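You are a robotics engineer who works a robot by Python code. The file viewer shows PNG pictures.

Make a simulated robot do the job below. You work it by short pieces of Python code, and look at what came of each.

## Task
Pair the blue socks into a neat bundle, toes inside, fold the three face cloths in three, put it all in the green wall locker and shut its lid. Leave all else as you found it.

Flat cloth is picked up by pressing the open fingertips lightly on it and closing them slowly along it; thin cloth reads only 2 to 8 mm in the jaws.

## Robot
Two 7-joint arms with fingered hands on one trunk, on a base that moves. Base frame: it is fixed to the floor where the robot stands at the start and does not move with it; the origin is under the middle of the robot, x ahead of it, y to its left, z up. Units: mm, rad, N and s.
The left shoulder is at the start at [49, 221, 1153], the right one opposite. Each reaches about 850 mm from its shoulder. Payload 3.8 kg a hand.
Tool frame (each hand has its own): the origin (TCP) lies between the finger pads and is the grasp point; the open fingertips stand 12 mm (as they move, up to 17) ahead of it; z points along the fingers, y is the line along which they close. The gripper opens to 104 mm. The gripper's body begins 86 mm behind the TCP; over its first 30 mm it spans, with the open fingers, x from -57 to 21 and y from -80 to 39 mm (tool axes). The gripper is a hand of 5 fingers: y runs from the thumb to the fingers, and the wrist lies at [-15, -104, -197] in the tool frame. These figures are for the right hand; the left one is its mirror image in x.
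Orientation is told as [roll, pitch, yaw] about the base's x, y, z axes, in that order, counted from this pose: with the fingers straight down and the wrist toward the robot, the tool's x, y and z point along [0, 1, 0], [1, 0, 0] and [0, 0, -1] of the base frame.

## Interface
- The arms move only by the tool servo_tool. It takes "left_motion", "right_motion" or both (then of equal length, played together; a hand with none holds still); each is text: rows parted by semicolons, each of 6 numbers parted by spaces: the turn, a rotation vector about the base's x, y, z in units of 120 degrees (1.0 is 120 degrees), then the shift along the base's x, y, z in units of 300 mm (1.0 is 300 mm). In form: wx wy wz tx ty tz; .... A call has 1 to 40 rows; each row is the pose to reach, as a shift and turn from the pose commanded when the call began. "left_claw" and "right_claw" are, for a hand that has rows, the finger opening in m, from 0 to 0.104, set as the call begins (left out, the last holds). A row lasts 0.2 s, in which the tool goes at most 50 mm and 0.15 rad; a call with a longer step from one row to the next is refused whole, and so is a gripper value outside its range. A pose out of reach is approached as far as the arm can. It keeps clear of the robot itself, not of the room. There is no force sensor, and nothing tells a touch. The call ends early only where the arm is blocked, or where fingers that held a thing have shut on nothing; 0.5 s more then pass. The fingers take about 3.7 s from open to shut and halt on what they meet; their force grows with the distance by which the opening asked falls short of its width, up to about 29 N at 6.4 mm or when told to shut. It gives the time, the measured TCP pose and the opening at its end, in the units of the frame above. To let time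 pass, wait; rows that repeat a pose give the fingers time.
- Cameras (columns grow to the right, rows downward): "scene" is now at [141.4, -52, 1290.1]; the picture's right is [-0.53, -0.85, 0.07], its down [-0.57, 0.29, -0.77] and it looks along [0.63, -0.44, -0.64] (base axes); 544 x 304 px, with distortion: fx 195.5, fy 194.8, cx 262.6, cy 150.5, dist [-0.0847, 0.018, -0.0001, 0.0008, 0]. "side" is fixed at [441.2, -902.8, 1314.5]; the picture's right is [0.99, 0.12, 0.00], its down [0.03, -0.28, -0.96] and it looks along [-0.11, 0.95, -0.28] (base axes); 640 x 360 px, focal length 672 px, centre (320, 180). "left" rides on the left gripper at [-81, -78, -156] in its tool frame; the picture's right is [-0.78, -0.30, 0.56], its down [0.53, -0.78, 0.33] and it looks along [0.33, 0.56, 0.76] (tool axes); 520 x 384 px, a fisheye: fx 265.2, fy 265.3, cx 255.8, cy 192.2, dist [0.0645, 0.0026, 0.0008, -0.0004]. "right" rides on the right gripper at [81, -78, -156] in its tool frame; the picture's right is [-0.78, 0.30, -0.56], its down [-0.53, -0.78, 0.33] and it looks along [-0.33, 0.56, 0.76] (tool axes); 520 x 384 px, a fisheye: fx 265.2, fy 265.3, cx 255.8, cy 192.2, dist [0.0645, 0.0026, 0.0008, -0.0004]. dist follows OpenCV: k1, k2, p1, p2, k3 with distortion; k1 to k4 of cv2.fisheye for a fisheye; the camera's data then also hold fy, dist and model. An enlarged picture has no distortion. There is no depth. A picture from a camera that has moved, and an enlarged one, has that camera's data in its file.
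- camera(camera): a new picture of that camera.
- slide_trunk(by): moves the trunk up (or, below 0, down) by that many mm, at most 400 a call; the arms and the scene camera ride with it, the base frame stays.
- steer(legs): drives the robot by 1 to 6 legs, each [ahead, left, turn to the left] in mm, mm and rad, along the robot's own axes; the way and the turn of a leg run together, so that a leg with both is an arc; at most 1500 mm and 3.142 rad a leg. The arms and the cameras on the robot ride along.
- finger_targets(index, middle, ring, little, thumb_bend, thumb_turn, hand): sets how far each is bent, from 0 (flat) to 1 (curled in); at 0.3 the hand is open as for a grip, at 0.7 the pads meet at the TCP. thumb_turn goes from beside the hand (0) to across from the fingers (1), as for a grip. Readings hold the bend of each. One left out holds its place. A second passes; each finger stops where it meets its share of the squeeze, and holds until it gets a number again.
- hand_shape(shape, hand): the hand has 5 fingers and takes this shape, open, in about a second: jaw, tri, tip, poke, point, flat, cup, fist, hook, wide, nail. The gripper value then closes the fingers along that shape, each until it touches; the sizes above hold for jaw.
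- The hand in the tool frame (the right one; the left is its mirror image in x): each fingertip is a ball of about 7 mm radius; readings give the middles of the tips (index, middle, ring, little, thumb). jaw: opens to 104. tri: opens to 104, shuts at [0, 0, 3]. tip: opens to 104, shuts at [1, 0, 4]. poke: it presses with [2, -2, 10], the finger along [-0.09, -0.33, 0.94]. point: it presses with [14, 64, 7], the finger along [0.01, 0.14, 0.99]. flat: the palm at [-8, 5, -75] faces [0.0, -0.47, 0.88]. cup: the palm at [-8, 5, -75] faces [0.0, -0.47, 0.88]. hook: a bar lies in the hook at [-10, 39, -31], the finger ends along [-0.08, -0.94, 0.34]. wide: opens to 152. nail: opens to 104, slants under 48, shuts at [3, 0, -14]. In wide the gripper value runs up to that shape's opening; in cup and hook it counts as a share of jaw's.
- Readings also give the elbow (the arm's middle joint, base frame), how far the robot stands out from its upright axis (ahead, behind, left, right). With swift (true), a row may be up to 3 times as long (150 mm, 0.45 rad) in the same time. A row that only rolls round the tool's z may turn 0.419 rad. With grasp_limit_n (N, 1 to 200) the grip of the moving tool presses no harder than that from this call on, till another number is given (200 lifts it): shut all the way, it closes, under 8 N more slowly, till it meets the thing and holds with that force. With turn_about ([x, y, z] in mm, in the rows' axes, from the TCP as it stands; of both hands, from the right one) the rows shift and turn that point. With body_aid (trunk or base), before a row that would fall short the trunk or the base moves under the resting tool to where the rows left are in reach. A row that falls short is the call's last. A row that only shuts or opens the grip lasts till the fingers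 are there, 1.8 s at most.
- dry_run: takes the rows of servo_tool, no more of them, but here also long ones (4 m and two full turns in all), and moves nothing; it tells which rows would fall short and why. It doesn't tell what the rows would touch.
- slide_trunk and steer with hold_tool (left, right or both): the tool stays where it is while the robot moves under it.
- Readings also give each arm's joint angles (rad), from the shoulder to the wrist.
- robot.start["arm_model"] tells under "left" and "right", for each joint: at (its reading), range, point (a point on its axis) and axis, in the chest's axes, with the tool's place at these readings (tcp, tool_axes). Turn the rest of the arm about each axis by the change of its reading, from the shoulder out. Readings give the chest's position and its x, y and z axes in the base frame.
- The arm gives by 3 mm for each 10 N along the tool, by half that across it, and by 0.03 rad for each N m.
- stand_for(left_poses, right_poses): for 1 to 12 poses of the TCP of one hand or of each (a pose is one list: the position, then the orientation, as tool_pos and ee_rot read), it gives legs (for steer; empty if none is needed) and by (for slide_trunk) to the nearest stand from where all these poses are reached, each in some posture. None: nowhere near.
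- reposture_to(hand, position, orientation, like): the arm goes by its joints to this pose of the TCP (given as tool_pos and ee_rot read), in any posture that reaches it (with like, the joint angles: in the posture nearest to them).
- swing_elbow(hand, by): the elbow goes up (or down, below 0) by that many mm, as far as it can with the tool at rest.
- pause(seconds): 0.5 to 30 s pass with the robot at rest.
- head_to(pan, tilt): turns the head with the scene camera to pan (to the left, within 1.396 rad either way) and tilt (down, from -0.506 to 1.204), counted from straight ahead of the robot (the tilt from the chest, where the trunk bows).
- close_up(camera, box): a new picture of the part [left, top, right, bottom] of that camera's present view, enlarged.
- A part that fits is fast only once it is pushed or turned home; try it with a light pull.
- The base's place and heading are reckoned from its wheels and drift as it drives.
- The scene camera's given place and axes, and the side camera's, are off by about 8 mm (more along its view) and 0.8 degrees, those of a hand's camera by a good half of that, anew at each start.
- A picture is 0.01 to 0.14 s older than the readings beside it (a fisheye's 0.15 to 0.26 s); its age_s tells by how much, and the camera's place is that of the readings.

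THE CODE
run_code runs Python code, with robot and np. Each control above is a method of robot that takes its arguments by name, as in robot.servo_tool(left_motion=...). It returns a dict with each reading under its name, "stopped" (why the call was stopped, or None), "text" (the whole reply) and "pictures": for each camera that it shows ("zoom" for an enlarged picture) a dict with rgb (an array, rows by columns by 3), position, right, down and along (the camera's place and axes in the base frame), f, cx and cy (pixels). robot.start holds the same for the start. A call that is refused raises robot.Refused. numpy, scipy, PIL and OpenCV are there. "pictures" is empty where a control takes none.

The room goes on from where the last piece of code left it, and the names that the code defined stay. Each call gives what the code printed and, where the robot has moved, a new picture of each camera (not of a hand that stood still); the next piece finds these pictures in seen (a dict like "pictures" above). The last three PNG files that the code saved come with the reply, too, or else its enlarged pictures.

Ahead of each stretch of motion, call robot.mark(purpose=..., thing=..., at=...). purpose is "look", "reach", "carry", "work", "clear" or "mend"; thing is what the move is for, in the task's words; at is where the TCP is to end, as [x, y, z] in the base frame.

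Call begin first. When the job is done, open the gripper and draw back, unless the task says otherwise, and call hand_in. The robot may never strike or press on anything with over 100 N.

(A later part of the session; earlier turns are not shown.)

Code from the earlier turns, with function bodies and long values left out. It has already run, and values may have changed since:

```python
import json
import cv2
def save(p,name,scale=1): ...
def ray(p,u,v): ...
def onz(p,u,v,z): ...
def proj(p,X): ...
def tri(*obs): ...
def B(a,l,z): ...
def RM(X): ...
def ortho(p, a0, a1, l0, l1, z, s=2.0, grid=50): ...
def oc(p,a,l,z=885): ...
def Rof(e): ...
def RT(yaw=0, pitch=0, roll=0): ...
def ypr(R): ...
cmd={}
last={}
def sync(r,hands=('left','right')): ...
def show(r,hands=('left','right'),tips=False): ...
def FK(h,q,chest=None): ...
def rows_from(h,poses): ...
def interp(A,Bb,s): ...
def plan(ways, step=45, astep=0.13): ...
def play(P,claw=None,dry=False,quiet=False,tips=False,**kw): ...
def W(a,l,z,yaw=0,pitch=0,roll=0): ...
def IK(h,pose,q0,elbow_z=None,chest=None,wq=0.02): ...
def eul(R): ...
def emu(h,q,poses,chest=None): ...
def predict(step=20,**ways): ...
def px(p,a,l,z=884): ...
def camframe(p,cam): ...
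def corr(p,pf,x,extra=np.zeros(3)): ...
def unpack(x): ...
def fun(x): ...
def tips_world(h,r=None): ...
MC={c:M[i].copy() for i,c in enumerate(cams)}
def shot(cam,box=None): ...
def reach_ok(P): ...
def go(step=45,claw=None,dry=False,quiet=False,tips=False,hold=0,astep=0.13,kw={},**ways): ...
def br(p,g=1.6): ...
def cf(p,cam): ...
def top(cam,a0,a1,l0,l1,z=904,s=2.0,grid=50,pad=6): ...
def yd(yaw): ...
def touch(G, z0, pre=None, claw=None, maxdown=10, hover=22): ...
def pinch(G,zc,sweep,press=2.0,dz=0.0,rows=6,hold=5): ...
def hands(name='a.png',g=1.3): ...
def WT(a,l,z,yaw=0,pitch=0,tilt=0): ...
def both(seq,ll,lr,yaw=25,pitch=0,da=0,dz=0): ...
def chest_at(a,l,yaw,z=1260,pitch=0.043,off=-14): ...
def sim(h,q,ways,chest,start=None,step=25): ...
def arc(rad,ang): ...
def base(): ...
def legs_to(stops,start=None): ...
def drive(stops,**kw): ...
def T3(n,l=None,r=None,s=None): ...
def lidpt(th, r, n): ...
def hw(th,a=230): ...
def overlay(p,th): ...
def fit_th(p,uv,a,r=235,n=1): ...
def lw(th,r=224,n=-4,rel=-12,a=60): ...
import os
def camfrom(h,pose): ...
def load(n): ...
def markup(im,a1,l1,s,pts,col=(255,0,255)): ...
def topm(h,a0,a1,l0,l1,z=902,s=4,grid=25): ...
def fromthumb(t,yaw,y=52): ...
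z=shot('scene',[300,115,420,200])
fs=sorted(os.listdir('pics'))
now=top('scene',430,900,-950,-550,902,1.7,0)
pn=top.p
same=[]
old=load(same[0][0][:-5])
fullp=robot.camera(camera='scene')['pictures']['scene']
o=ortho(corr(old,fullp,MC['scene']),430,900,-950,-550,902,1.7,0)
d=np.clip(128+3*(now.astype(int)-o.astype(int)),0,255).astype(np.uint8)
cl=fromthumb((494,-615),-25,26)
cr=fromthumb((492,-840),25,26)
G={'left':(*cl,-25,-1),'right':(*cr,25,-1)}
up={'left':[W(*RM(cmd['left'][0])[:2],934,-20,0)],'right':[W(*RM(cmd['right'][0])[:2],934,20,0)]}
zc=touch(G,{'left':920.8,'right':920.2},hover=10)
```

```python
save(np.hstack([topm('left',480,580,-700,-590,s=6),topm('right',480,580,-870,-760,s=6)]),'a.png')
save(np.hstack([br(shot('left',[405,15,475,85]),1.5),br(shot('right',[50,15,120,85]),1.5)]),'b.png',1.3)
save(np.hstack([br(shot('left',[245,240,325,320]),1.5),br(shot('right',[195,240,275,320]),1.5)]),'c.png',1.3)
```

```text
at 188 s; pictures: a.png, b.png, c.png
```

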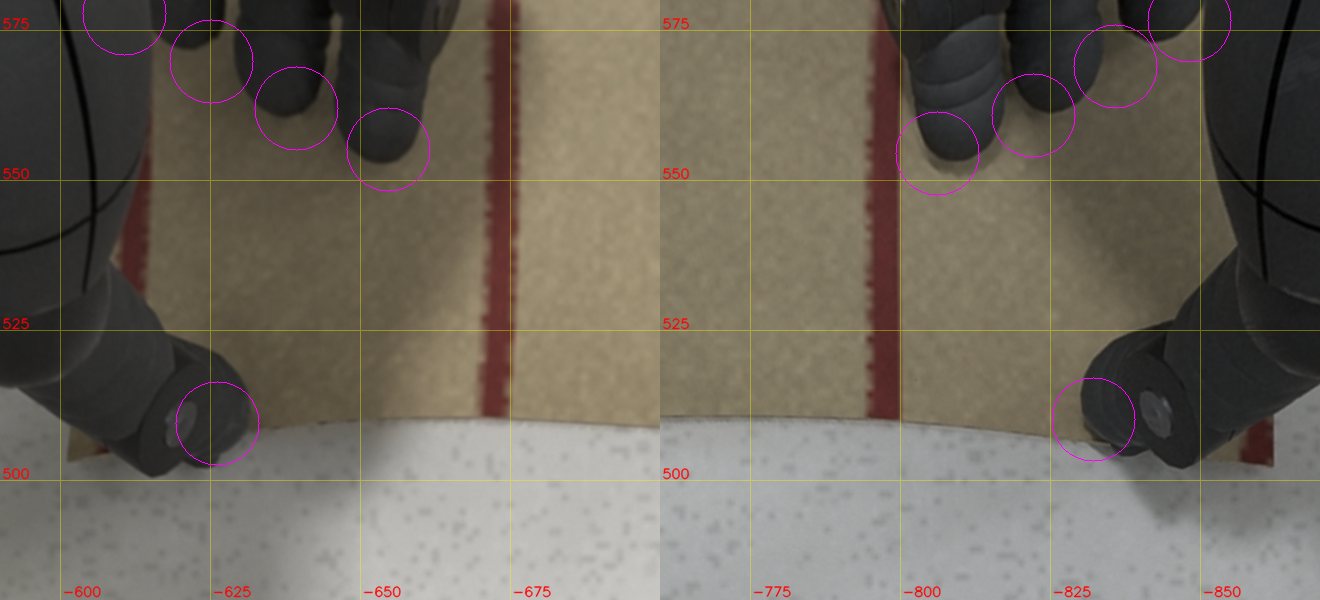

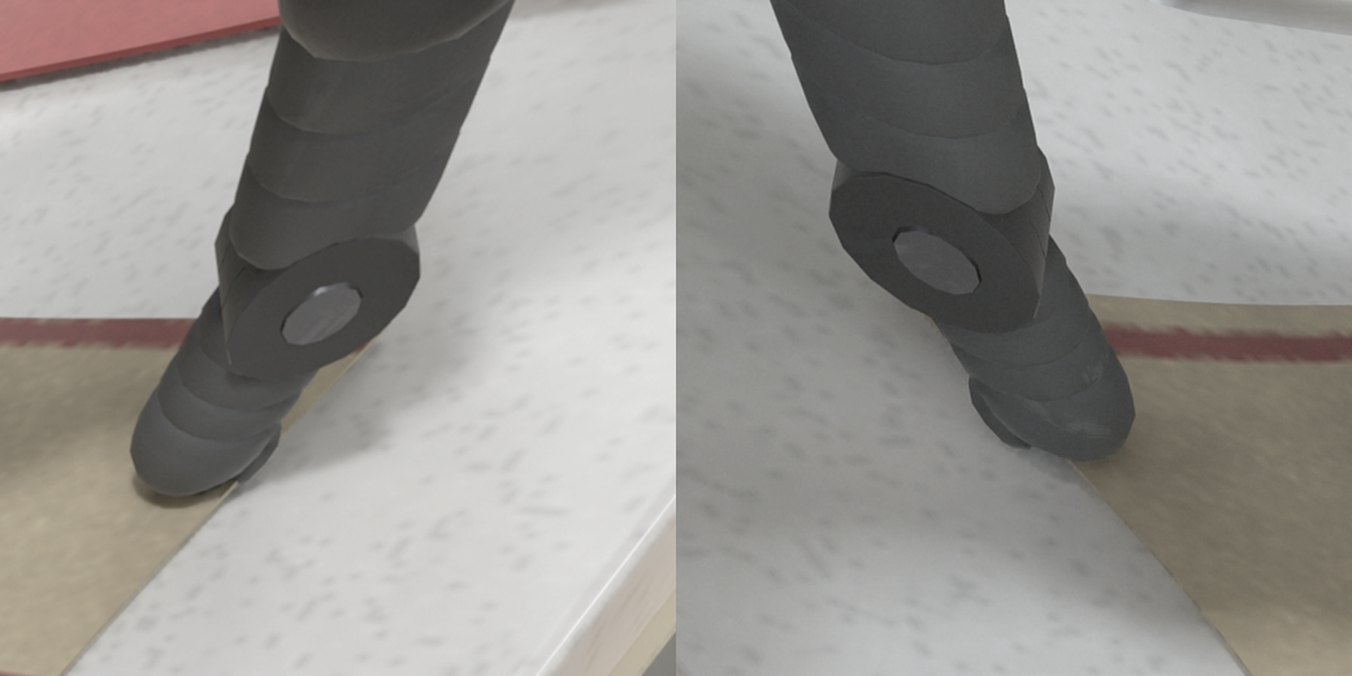

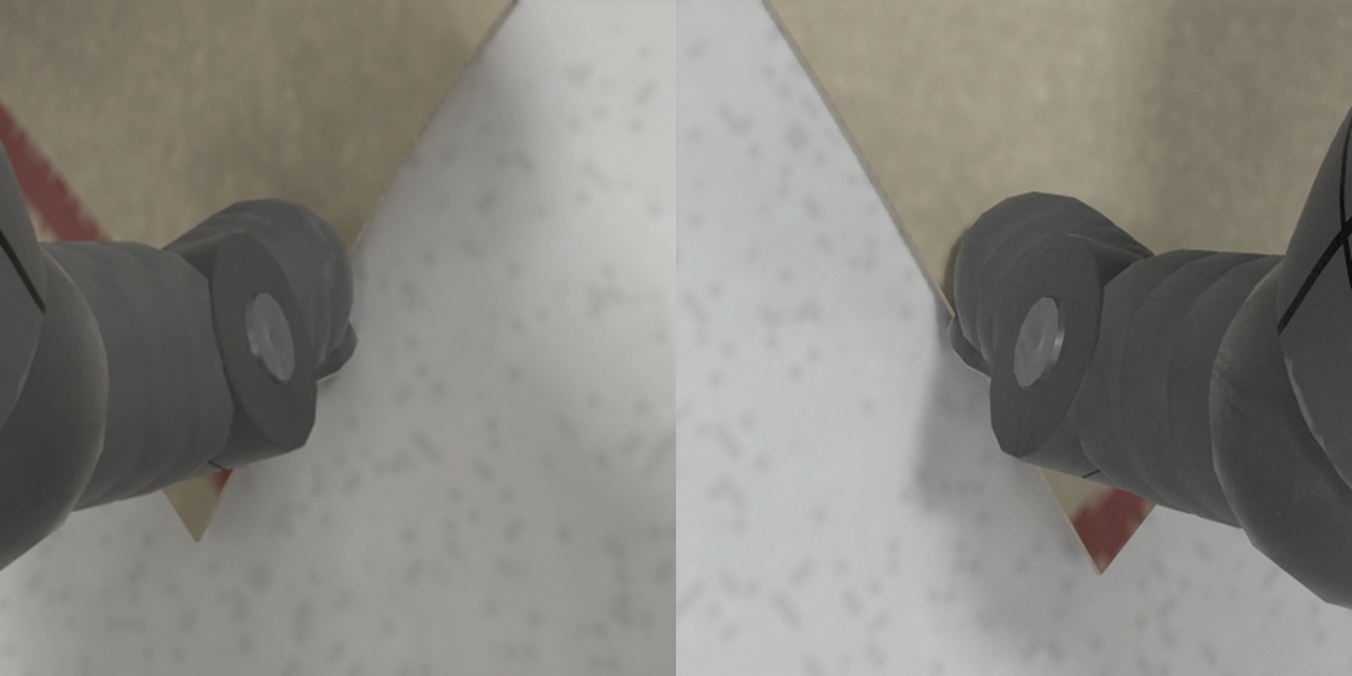

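```python
r=go(left=[W(*(cl+yd(-25)*33),zc['left']-2,-25,-1)],right=[W(*(cr+yd(25)*33),zc['right']-2,25,-1)],step=2,tips=True)
hands('a.png',1.0)
save(np.hstack([br(shot('left',[330,0,520,130]),1.5),br(shot('right',[0,0,190,130]),1.5)]),'b.png',1.3)
```

```text
t 189.8 stopped None
  left [ 546.  -642.8  920.8] ypr [-24.9  -1.    0.1] err [-1.5 -2.9  1.9] w 38.1 elbow [ 318. -286. 1142.] q [ 0.89  0.98 -1.31  2.24  0.54 -1.09  0.92]
    tips [[-6.3, 26.2, 4.4], [10.4, 25.8, 4.5], [26.6, 27.0, 0.5], [43.1, 28.3, -12.1], [0.1, -27.3, 3.6]] [0.56, 0.56, 0.55, 0.56, 0.55, 1.0]
  right [ 544.8 -817.6  920.2] ypr [25.  -0.6  0.2] err [-0.7 -2.6  1.7] w 38.1 elbow [  354. -1176.  1208.] q [ 1.38  0.96 -1.81  2.23  0.58 -0.97  1.16]
    tips [[6.1, 26.0, 3.6], [-11.0, 25.0, 4.2], [-26.9, 26.5, -0.5], [-41.3, 28.5, -11.7], [-0.9, -26.2, 3.3]] [0.56, 0.55, 0.55, 0.56, 0.55, 1.0]
at 190 s; pictures: scene, right, left, side, a.png, b.png
```

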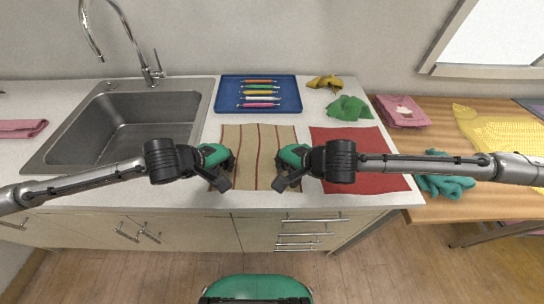

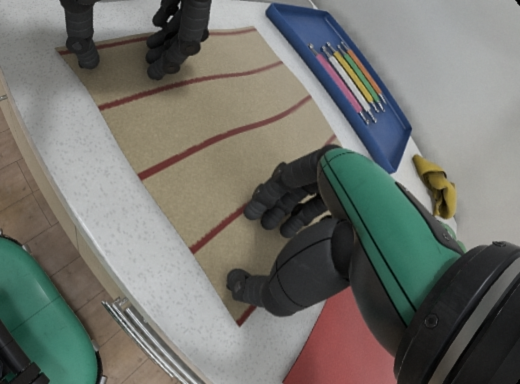

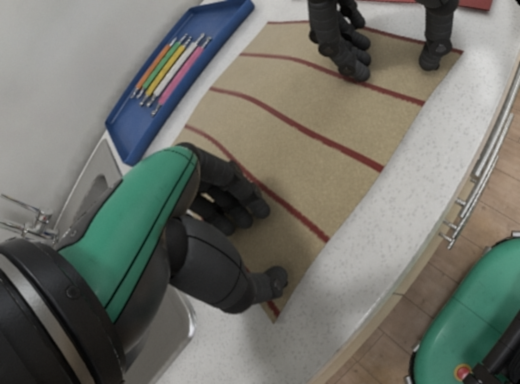

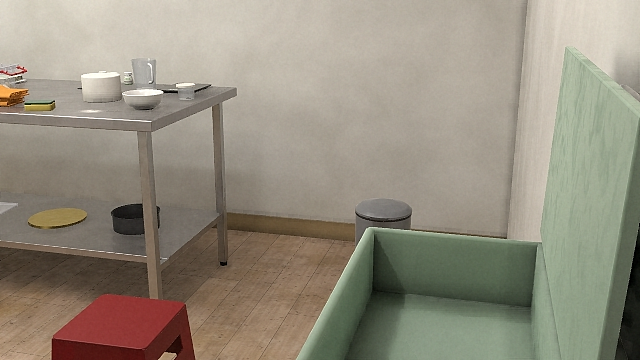

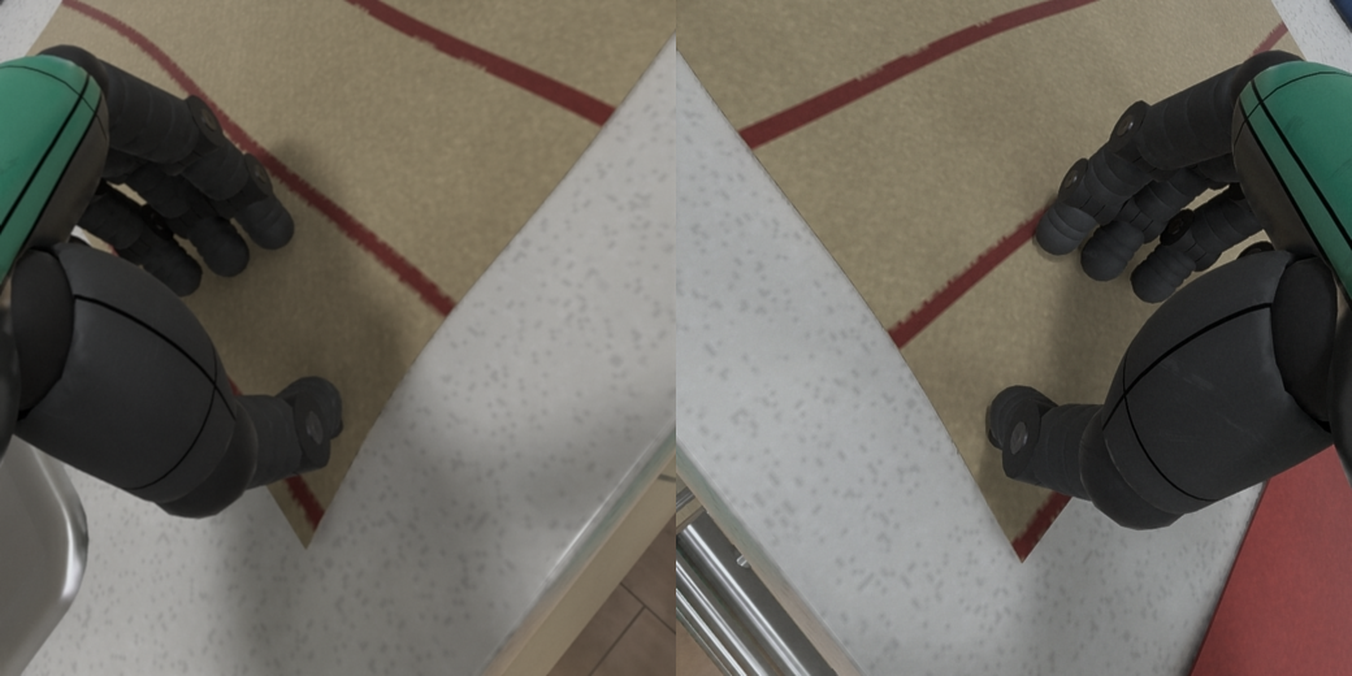

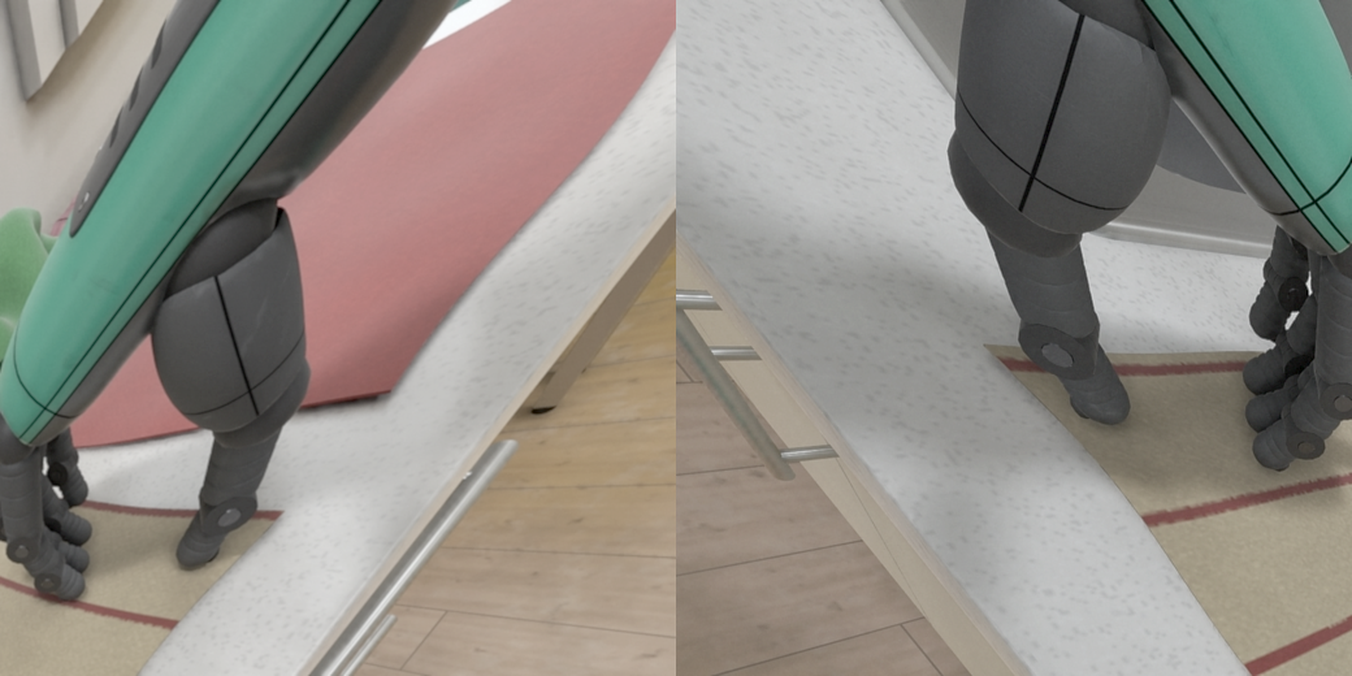

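```python
cl=fromthumb((522,-620),-15,66); cr=fromthumb((520,-838),15,66)
r=go(left=[W(*RM(cmd['left'][0])[:2],934,-25,-1),W(*cl,938,-15,3)],right=[W(*RM(cmd['right'][0])[:2],934,25,-1),W(*cr,938,15,3)],step=10,quiet=True)
for h in('left','right'):
    r=robot.finger_targets(hand=h,index=0.9,middle=0.9,ring=0.9,little=0.9,thumb_bend=0.2); last.update(r); print(r[h+'_fingertips'],r[h+'_bend'])
save(np.hstack([br(shot('left',[290,0,520,130]),1.5),br(shot('right',[0,0,230,130]),1.5)]),'a.png',1.3)
for h in('left','right'): print(RM(tips_world(h)).round(1))
```

```text
[[-4.2, -15.6, -25.9], [9.6, -15.0, -34.8], [23.3, -18.9, -37.7], [34.1, -15.6, -37.7], [6.3, -66.8, -2.5]] [0.84, 0.88, 0.88, 0.85, 0.27, 1.0]
[[3.9, -12.4, -13.3], [-9.3, -15.0, -23.3], [-23.9, -16.5, -24.8], [-35.0, -12.4, -27.9], [-6.2, -67.3, -1.8]] [0.8, 0.83, 0.82, 0.81, 0.2, 1.0]
[[ 572.2 -639.7  976.5]
 [ 576.8 -628.8  977. ]
 [ 577.9 -612.3  983.1]
 [ 582.5 -603.8  986.8]
 [ 522.9 -616.8  943.8]]
[[ 572.3 -822.4  951. ]
 [ 573.7 -835.7  961.2]
 [ 576.2 -850.1  962.8]
 [ 583.2 -859.7  965.7]
 [ 521.5 -846.6  942.3]]
at 195 s; pictures: scene, right, left, side, a.png
```

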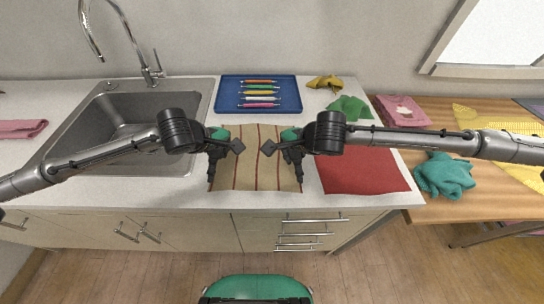

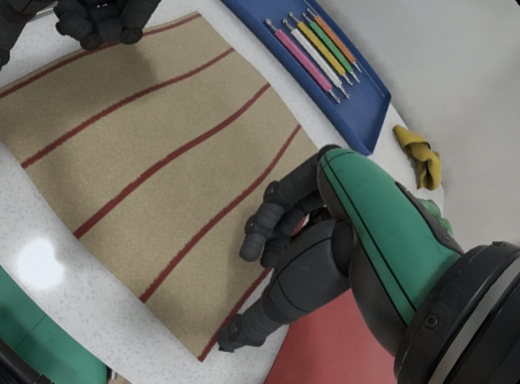

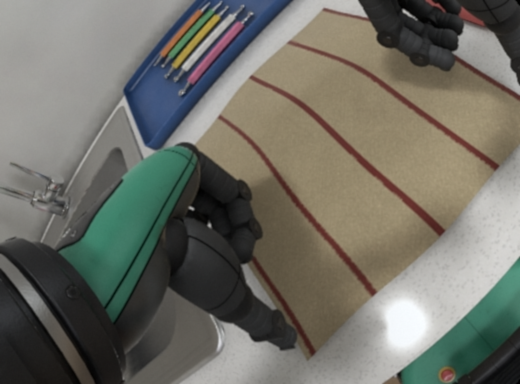

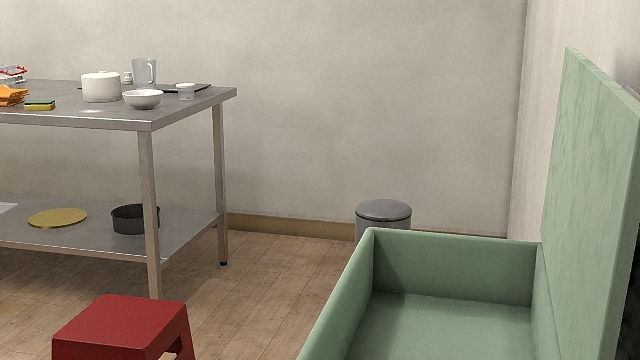

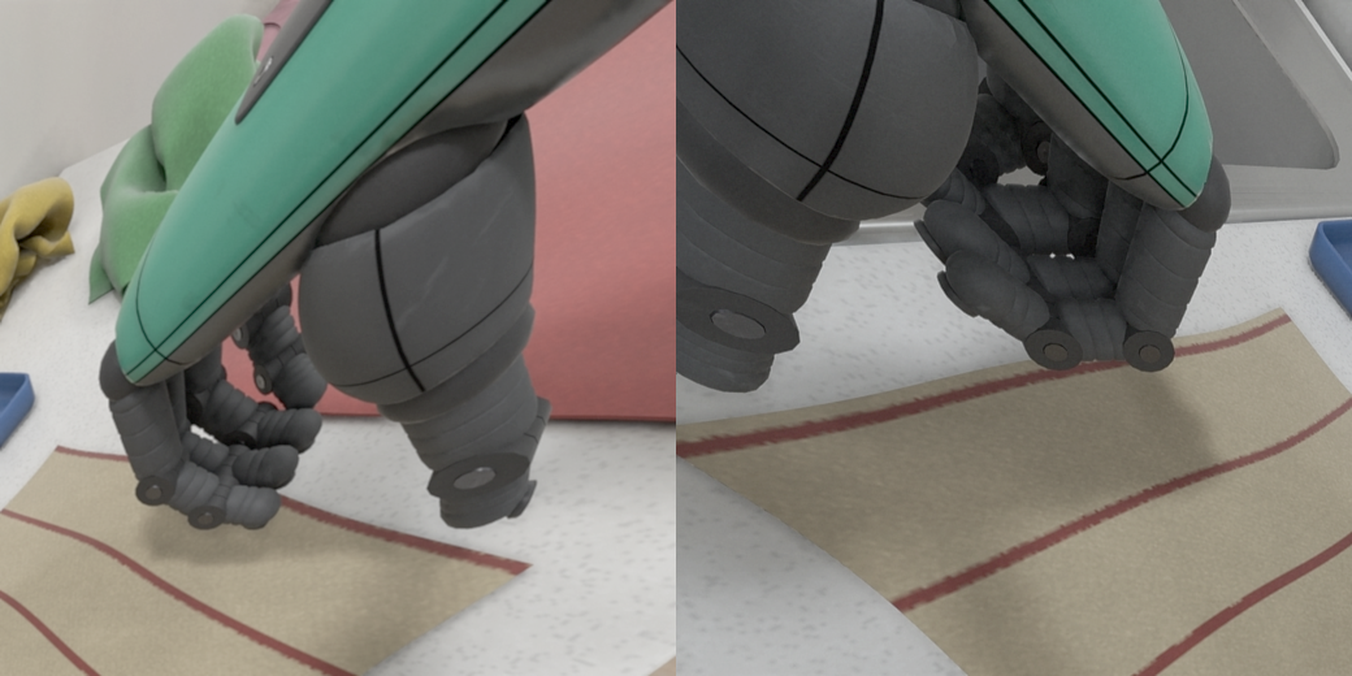

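```python
save(br(shot('scene'),1.0),'a.png',2)
save(np.hstack([br(shot('left'),1.2),br(shot('right'),1.2)]),'b.png',1.3)
save(br(shot('side'),1.0),'c.png',1.6)
print({k:v for k,v in last.items() if k not in('pictures','text')})
```

```text
{'stopped': None, 'time': 195.3, 'left_tool_pos': [-710.1, -498.3, 937.5], 'left_ee_rot': [0.002, 0.057, -1.96], 'left_width': 48.5, 'left_shape': 'fingers', 'left_bend': [0.9, 0.9, 0.9, 0.9, 0.27, 1.0], 'left_fingertips': [[-3.1, -15.3, -38.2], [8.6, -13.6, -38.8], [24.8, -17.2, -44.6], [34.3, -15.1, -48.5], [6.3, -66.8, -2.5]], 'left_joint angles': [0.963, 0.857, -1.248, 2.105, 0.642, -1.265, 0.974], 'left_elbow': [-352.1, -303.9, 1139.2], 'right_tool_pos': [-891.6, -473.7, 937.1], 'right_ee_rot': [-0.002, 0.051, -1.436], 'right_width': 41.1, 'right_shape': 'fingers', 'right_bend': [0.8, 0.83, 0.82, 0.81, 0.2, 1.0], 'right_fingertips': [[3.9, -12.4, -13.3], [-9.3, -15.0, -23.3], [-23.9, -16.5, -24.8], [-35.0, -12.4, -27.9], [-6.2, -67.3, -1.8]], 'right_joint angles': [1.436, 0.866, -1.759, 2.103, 0.735, -1.084, 1.211], 'right_elbow': [-1196.8, -224.0, 1217.1], 'trunk travel left (down, up)': [-332.0, 125.0], 'robot x, y, heading': [-746.8, -53.4, -1.701], 'stands out': [490.0, 390.0, 490.0, 490.0], 'chest position': [-743.8, -35.5, 1261.4], 'chest axes': [[-0.132, -0.9903, -0.0424], [0.9912, -0.1321, 0.0], [-0.0056, -0.042, 0.9991]], 'head pan, tilt': [0.0, 0.848], 'right hand out of reach, approached as far as the arm can': 'row 12 (row 12: joint 1, 2 at its end (1 is at the shoulder); short by 30.0 mm and 0.035 rad)', "left joints allow a turn about the tool's z of": [3.665, -2.094], "right joints allow a turn about the tool's z of": [2.094, -3.665], 'stopped in leg 2': "the robot was blocked (the scanner: something stands in the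 base's way); the commanded pose is now the measured one"}
at 195 s; pictures: a.png, b.png, c.png
```

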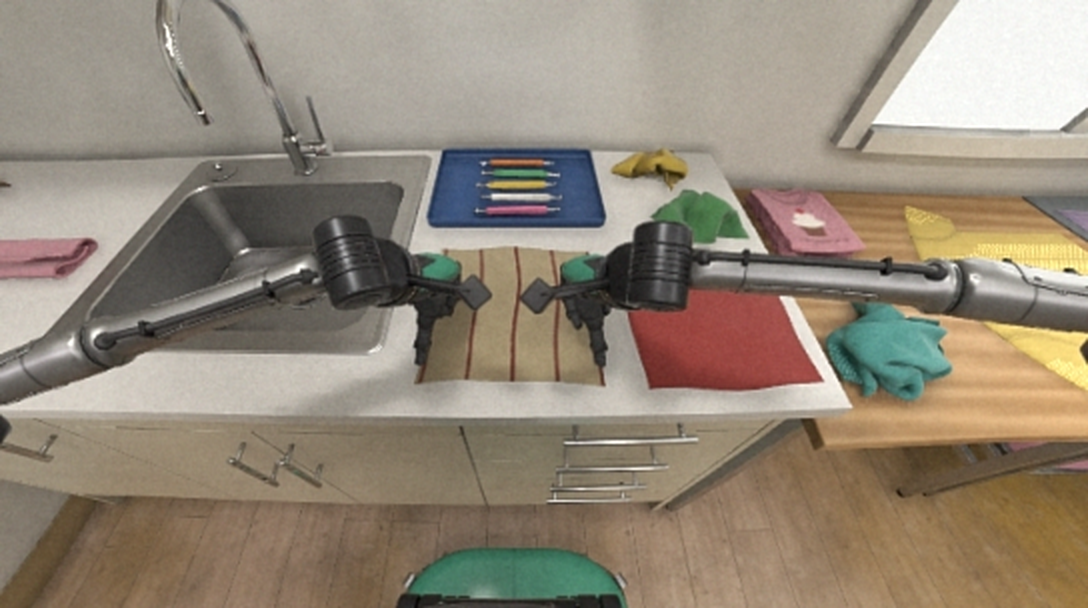

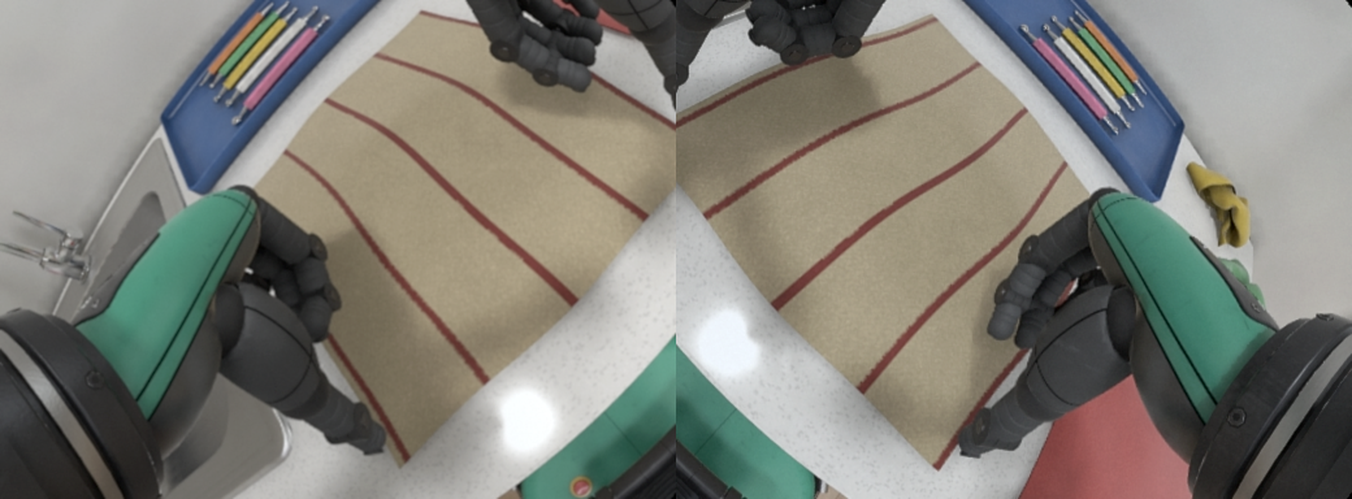

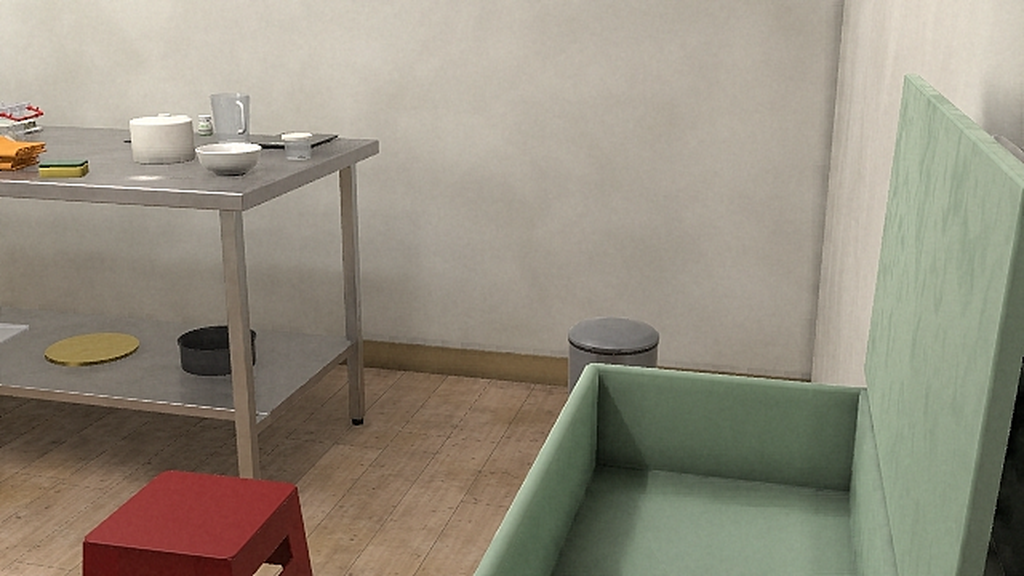

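```python
A=top('left',470,800,-900,-560,903,2.0); Bm=top('right',470,800,-900,-560,903,2.0)
save(np.hstack([A,Bm]),'a.png',1)
save(br(shot('scene',[195,110,325,205]),1.0),'b.png',1.5)
save(br(shot('scene',[300,110,430,205]),1.0),'c.png',1.5)
```

```text
at 195 s; pictures: a.png, b.png, c.png
```

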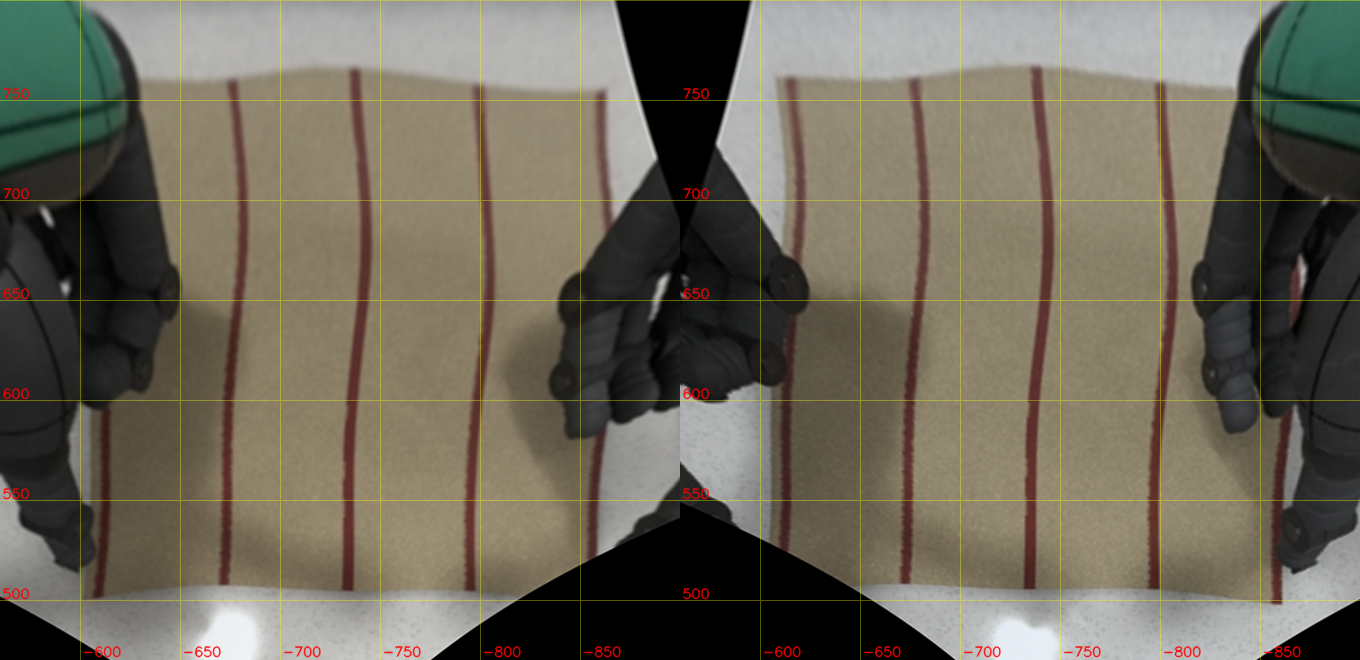

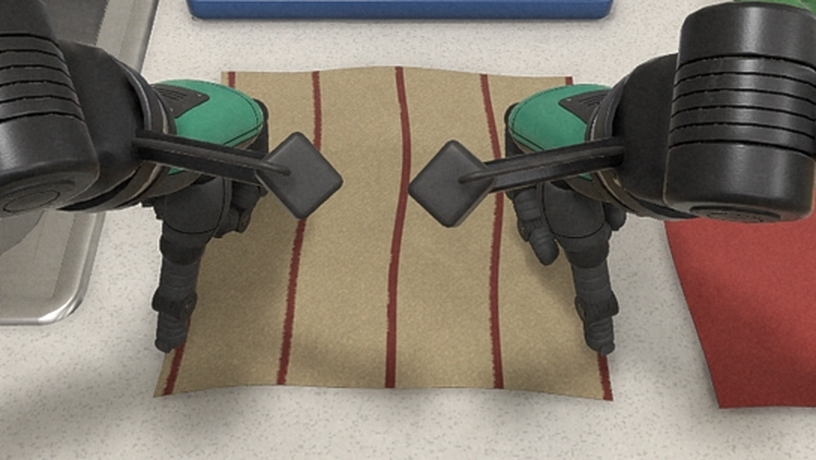

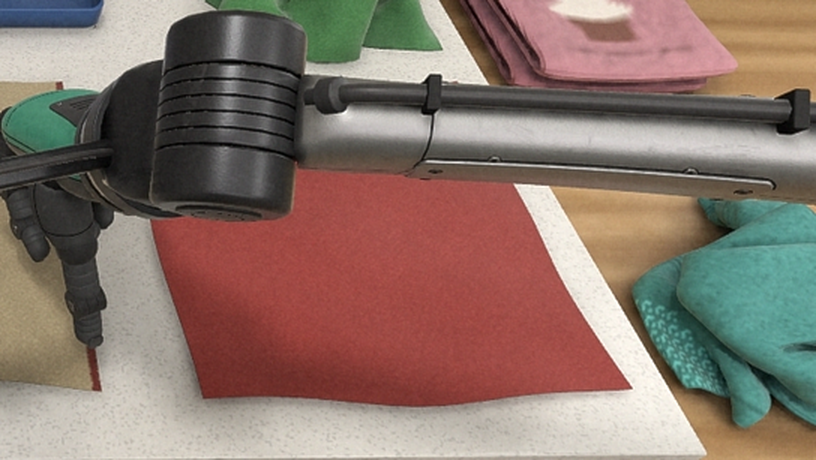

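```python
robot.mark(purpose='reach',thing='striped face cloth',at=list(B(585,-730,912)))
print(cl,cr)
G={'left':(cl[0]+2,cl[1]-3,-15,-3),'right':(cr[0]+4,cr[1]+4,15,-3)}
def PZ(h,z,da=0): g=G[h]; return W(g[0]+da,g[1],z,*g[2:])
r=go(step=[12,4],left=[PZ('left',920),PZ('left',915)],right=[PZ('right',920),PZ('right',915)],tips=True)
z={'left':915,'right':915}
for it in range(6):
    todo=[h for h in G if last[h+'_tool_pos'][2]-z[h]<1.2]
    if not todo: break
    for h in todo: z[h]-=2.0
    r=go(step=4,quiet=True,**{h:[PZ(h,z[h])] for h in todo})
    print(z,[round(last[h+'_tool_pos'][2],1) for h in G],[last[h+'_bend'][4] for h in G])
show(r,tips=True)
for h in G: print(np.array([RM(x) for x in tips_world(h)]).round(1))
save(np.hstack([br(shot('left',[200,230,380,384]),1.3),br(shot('right',[140,230,320,384]),1.3)]),'a.png',1.2)
save(br(shot('scene',[195,130,325,205]),1.0),'b.png',1.5)
```

```text
[ 585.75110454 -637.08205698] [ 583.75110454 -820.91794302]
t 196.6 stopped None
  left [ 587.3 -642.9  916.1] ypr [-14.9  -2.8   0.3] err [-0.4 -2.8  1.1] w 48.8 elbow [ 333. -307. 1127.] q [ 0.88  0.88 -1.28  2.12  0.45 -1.17  1.05]
    tips [[-3.1, -15.3, -38.2], [8.6, -13.6, -38.8], [24.8, -17.2, -44.6], [34.3, -15.1, -48.5], [8.4, -67.4, -2.6]] [0.9, 0.9, 0.9, 0.9, 0.24, 1.0]
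  right [ 587.4 -818.4  915.2] ypr [14.9 -2.9  0.2] err [-0.3 -1.5  0.2] w 44.8 elbow [  371. -1159.  1200.] q [ 1.35  0.87 -1.78  2.11  0.51 -1.04  1.32]
    tips [[4.1, -16.7, -34.1], [-8.2, -14.1, -38.5], [-23.8, -17.8, -44.7], [-35.0, -15.2, -44.2], [-11.8, -64.9, -1.7]] [0.88, 0.9, 0.9, 0.88, 0.36, 1.0]
{'left': 913.0, 'right': 913.0} [916.2, 916.5] [0.36, 0.34]
t 197.3 stopped None
  left [ 584.7 -642.8  916.2] ypr [-14.8  -2.6   0.3] err [-3.1 -2.7  3.2] w 45.9 elbow [ 333. -307. 1127.] q [ 0.88  0.87 -1.28  2.12  0.45 -1.17  1.05]
    tips [[-3.1, -15.3, -38.2], [8.6, -13.6, -38.8], [24.8, -17.2, -44.6], [34.3, -15.1, -48.5], [14.3, -61.8, -0.8]] [0.9, 0.9, 0.9, 0.9, 0.36, 1.0]
  right [ 584.7 -817.8  916.5] ypr [14.9 -2.3  0. ] err [-3.  -0.9  3.5] w 44.4 elbow [  372. -1158.  1200.] q [ 1.36  0.86 -1.78  2.11  0.53 -1.04  1.31]
    tips [[4.4, -16.7, -37.5], [-8.2, -14.1, -38.5], [-24.1, -17.3, -43.3], [-34.0, -14.8, -49.6], [-13.5, -58.3, 0.2]] [0.9, 0.9, 0.9, 0.9, 0.34, 1.0]
[[ 567.4 -641.7  953.7]
 [ 572.  -630.8  954.4]
 [ 572.4 -614.2  960.1]
 [ 576.7 -605.5  964.1]
 [ 528.6 -613.2  914.3]]
[[ 566.  -818.2  953.3]
 [ 571.7 -829.7  954.4]
 [ 572.6 -846.   959.1]
 [ 577.3 -854.9  965.5]
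 [ 531.9 -845.8  914. ]]
at 197 s; pictures: scene, right, left, side, a.png, b.png
```

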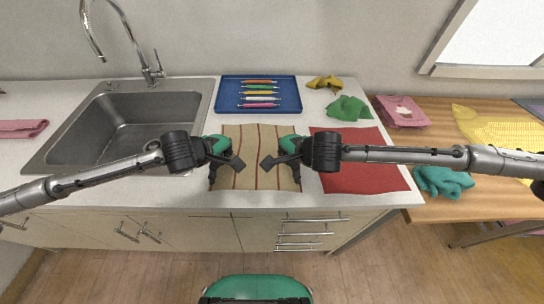

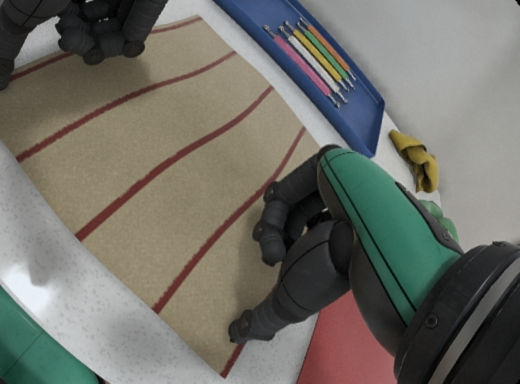

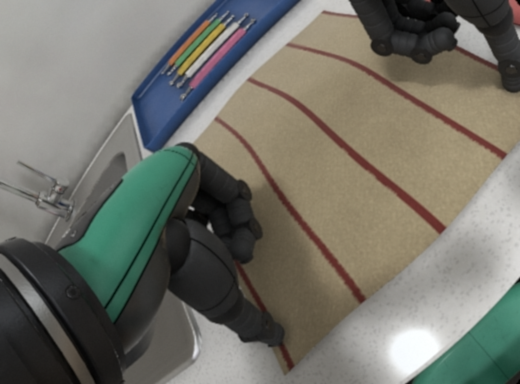

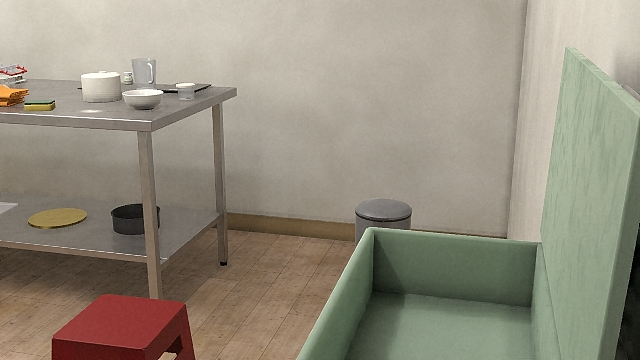

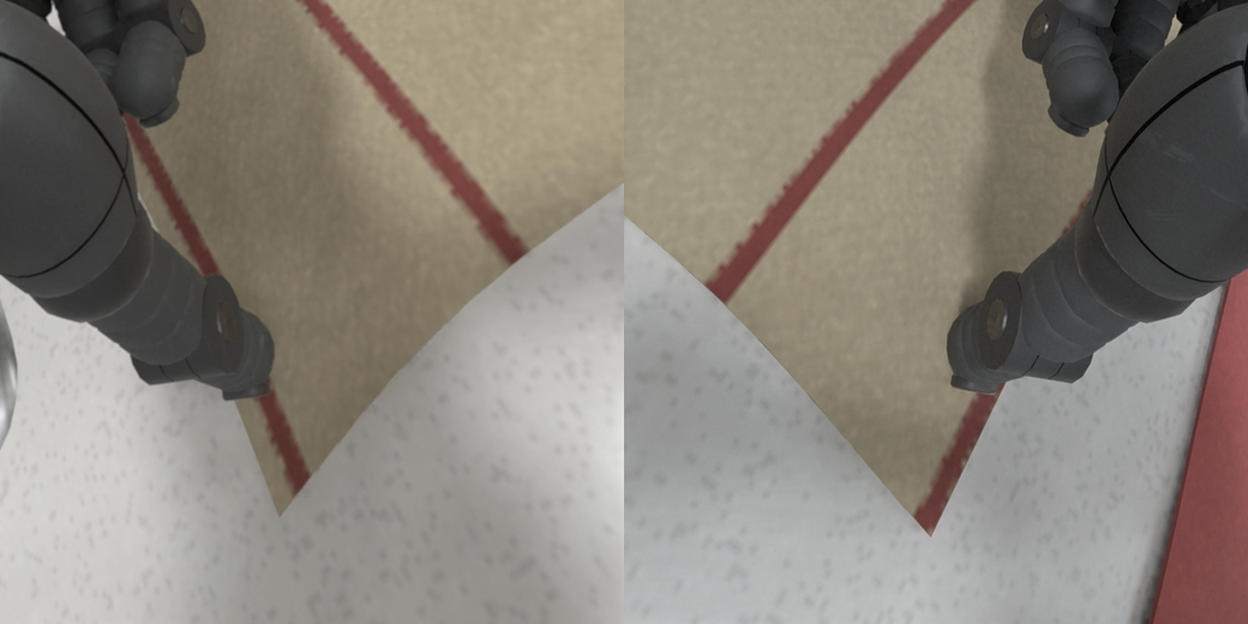

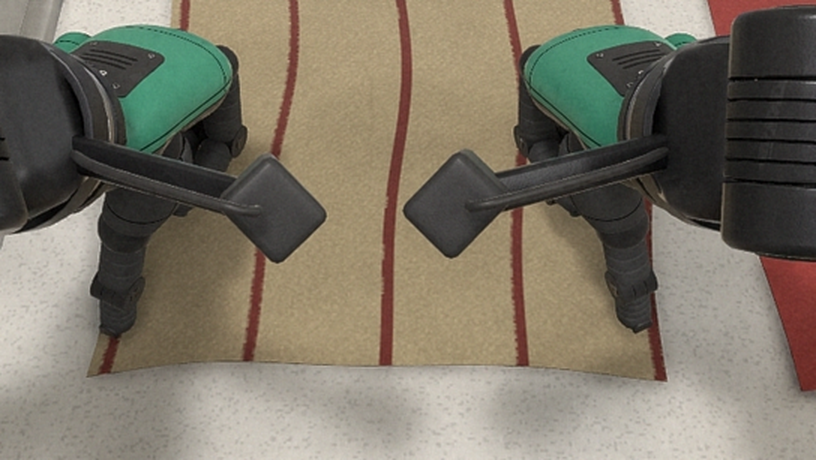

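```python
robot.mark(purpose='work',thing='striped face cloth',at=list(B(610,-730,914)))
r=go(step=1.6,left=[PZ('left',914.8,24)],right=[PZ('right',912.5,24)],tips=True)
for h in G: print(np.array([RM(x) for x in tips_world(h)]).round(1)[-1])
save(np.hstack([br(shot('left',[200,230,380,384]),1.3),br(shot('right',[140,230,320,384]),1.3)]),'a.png',1.2)
save(br(shot('scene',[195,130,325,205]),1.0),'b.png',1.5)
```

```text
t 201.0 stopped None
  left [ 610.1 -642.7  916.7] ypr [-14.9  -2.6   0.3] err [-1.7 -2.7  1.9] w 44.8 elbow [ 345. -313. 1130.] q [ 0.93  0.84 -1.29  2.04  0.5  -1.14  1.01]
    tips [[-3.1, -15.3, -38.2], [8.6, -13.6, -38.8], [24.8, -17.2, -44.6], [34.3, -15.1, -48.5], [14.9, -58.9, -0.9]] [0.9, 0.9, 0.9, 0.9, 0.36, 1.0]
  right [ 609.8 -818.   914.7] ypr [14.9 -2.4  0.1] err [-2.  -1.   2.2] w 47.4 elbow [  381. -1150.  1204.] q [ 1.39  0.83 -1.79  2.02  0.57 -1.    1.28]
    tips [[4.4, -16.7, -37.5], [-8.2, -14.1, -38.5], [-24.1, -17.3, -43.3], [-34.0, -14.8, -49.6], [-13.9, -63.1, -2.0]] [0.9, 0.9, 0.9, 0.9, 0.19, 1.0]
[ 557.  -613.2  915. ]
[ 552.3 -847.6  914. ]
at 201 s; pictures: scene, right, left, side, a.png, b.png
```

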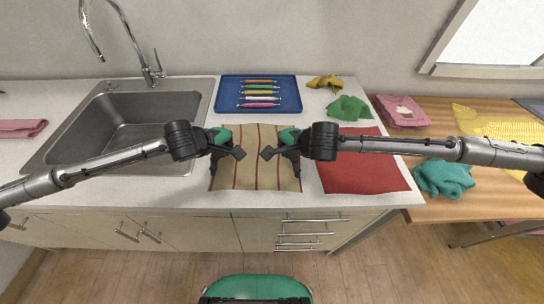

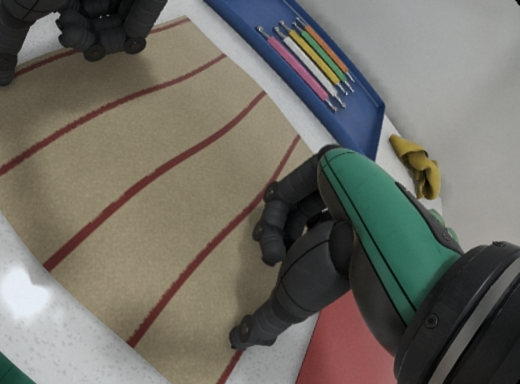

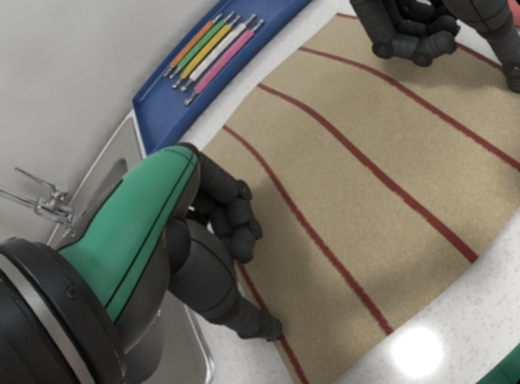

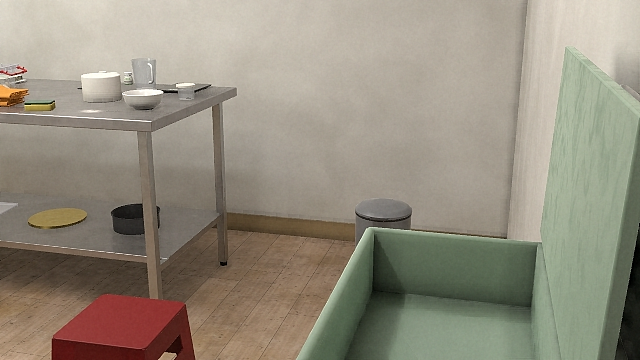

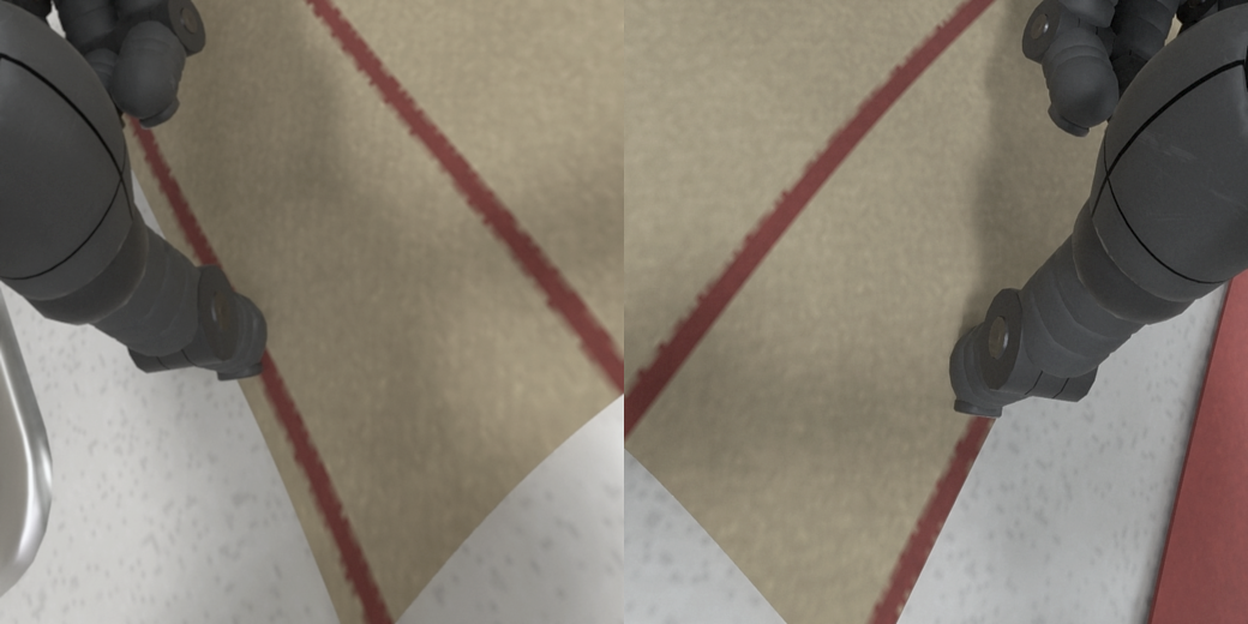

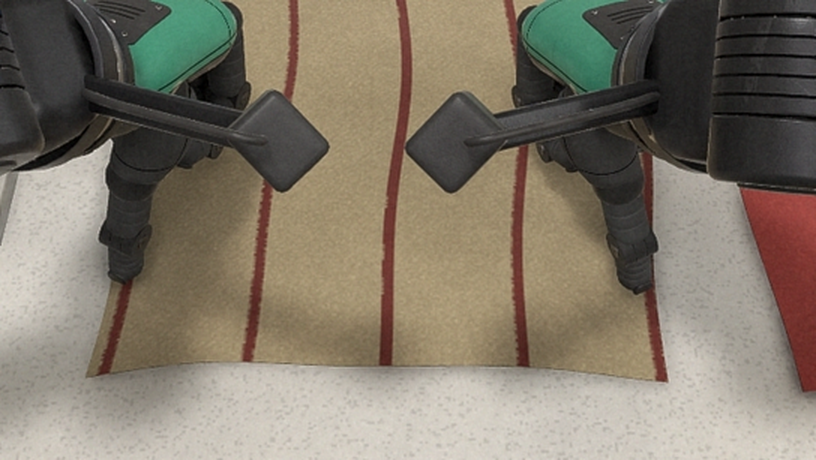

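```python
ims=[]
for cam,h in (('left','right'),('right','left')):
    f=shot(cam); uv=proj(f,tips_world(h))[-1]; print(cam,uv)
    w=34
    u=int(np.clip(uv[0],w,520-w)); v=int(np.clip(uv[1],w,384-w))
    p=shot(cam,[u-w,v-w,u+w,v+w]); ims.append(cv2.resize(br(p,1.8),(660,660),interpolation=cv2.INTER_CUBIC))
save(np.hstack(ims),'a.png',1)
ims=[]
for h in ('left','right'):
    f=shot('scene'); uv=proj(f,tips_world(h))[-1]; u,v=int(uv[0]),int(uv[1]); w=14
    p=shot('scene',[u-w,v-w,u+w,v+w]); ims.append(cv2.resize(br(p,1.8),(660,660),interpolation=cv2.INTER_CUBIC))
save(np.hstack(ims),'b.png',1)
import os; print(sorted(os.listdir('.')))
```

```text
left [515.41582338  74.52955616]
right [ 2.22535331 68.17368905]
['.link', '.mark', '.new', '.shown', 'a.png', 'b.png', 'c.png', 'now.json', 'pics', 'printed.txt']
at 201 s; pictures: a.png, b.png
```

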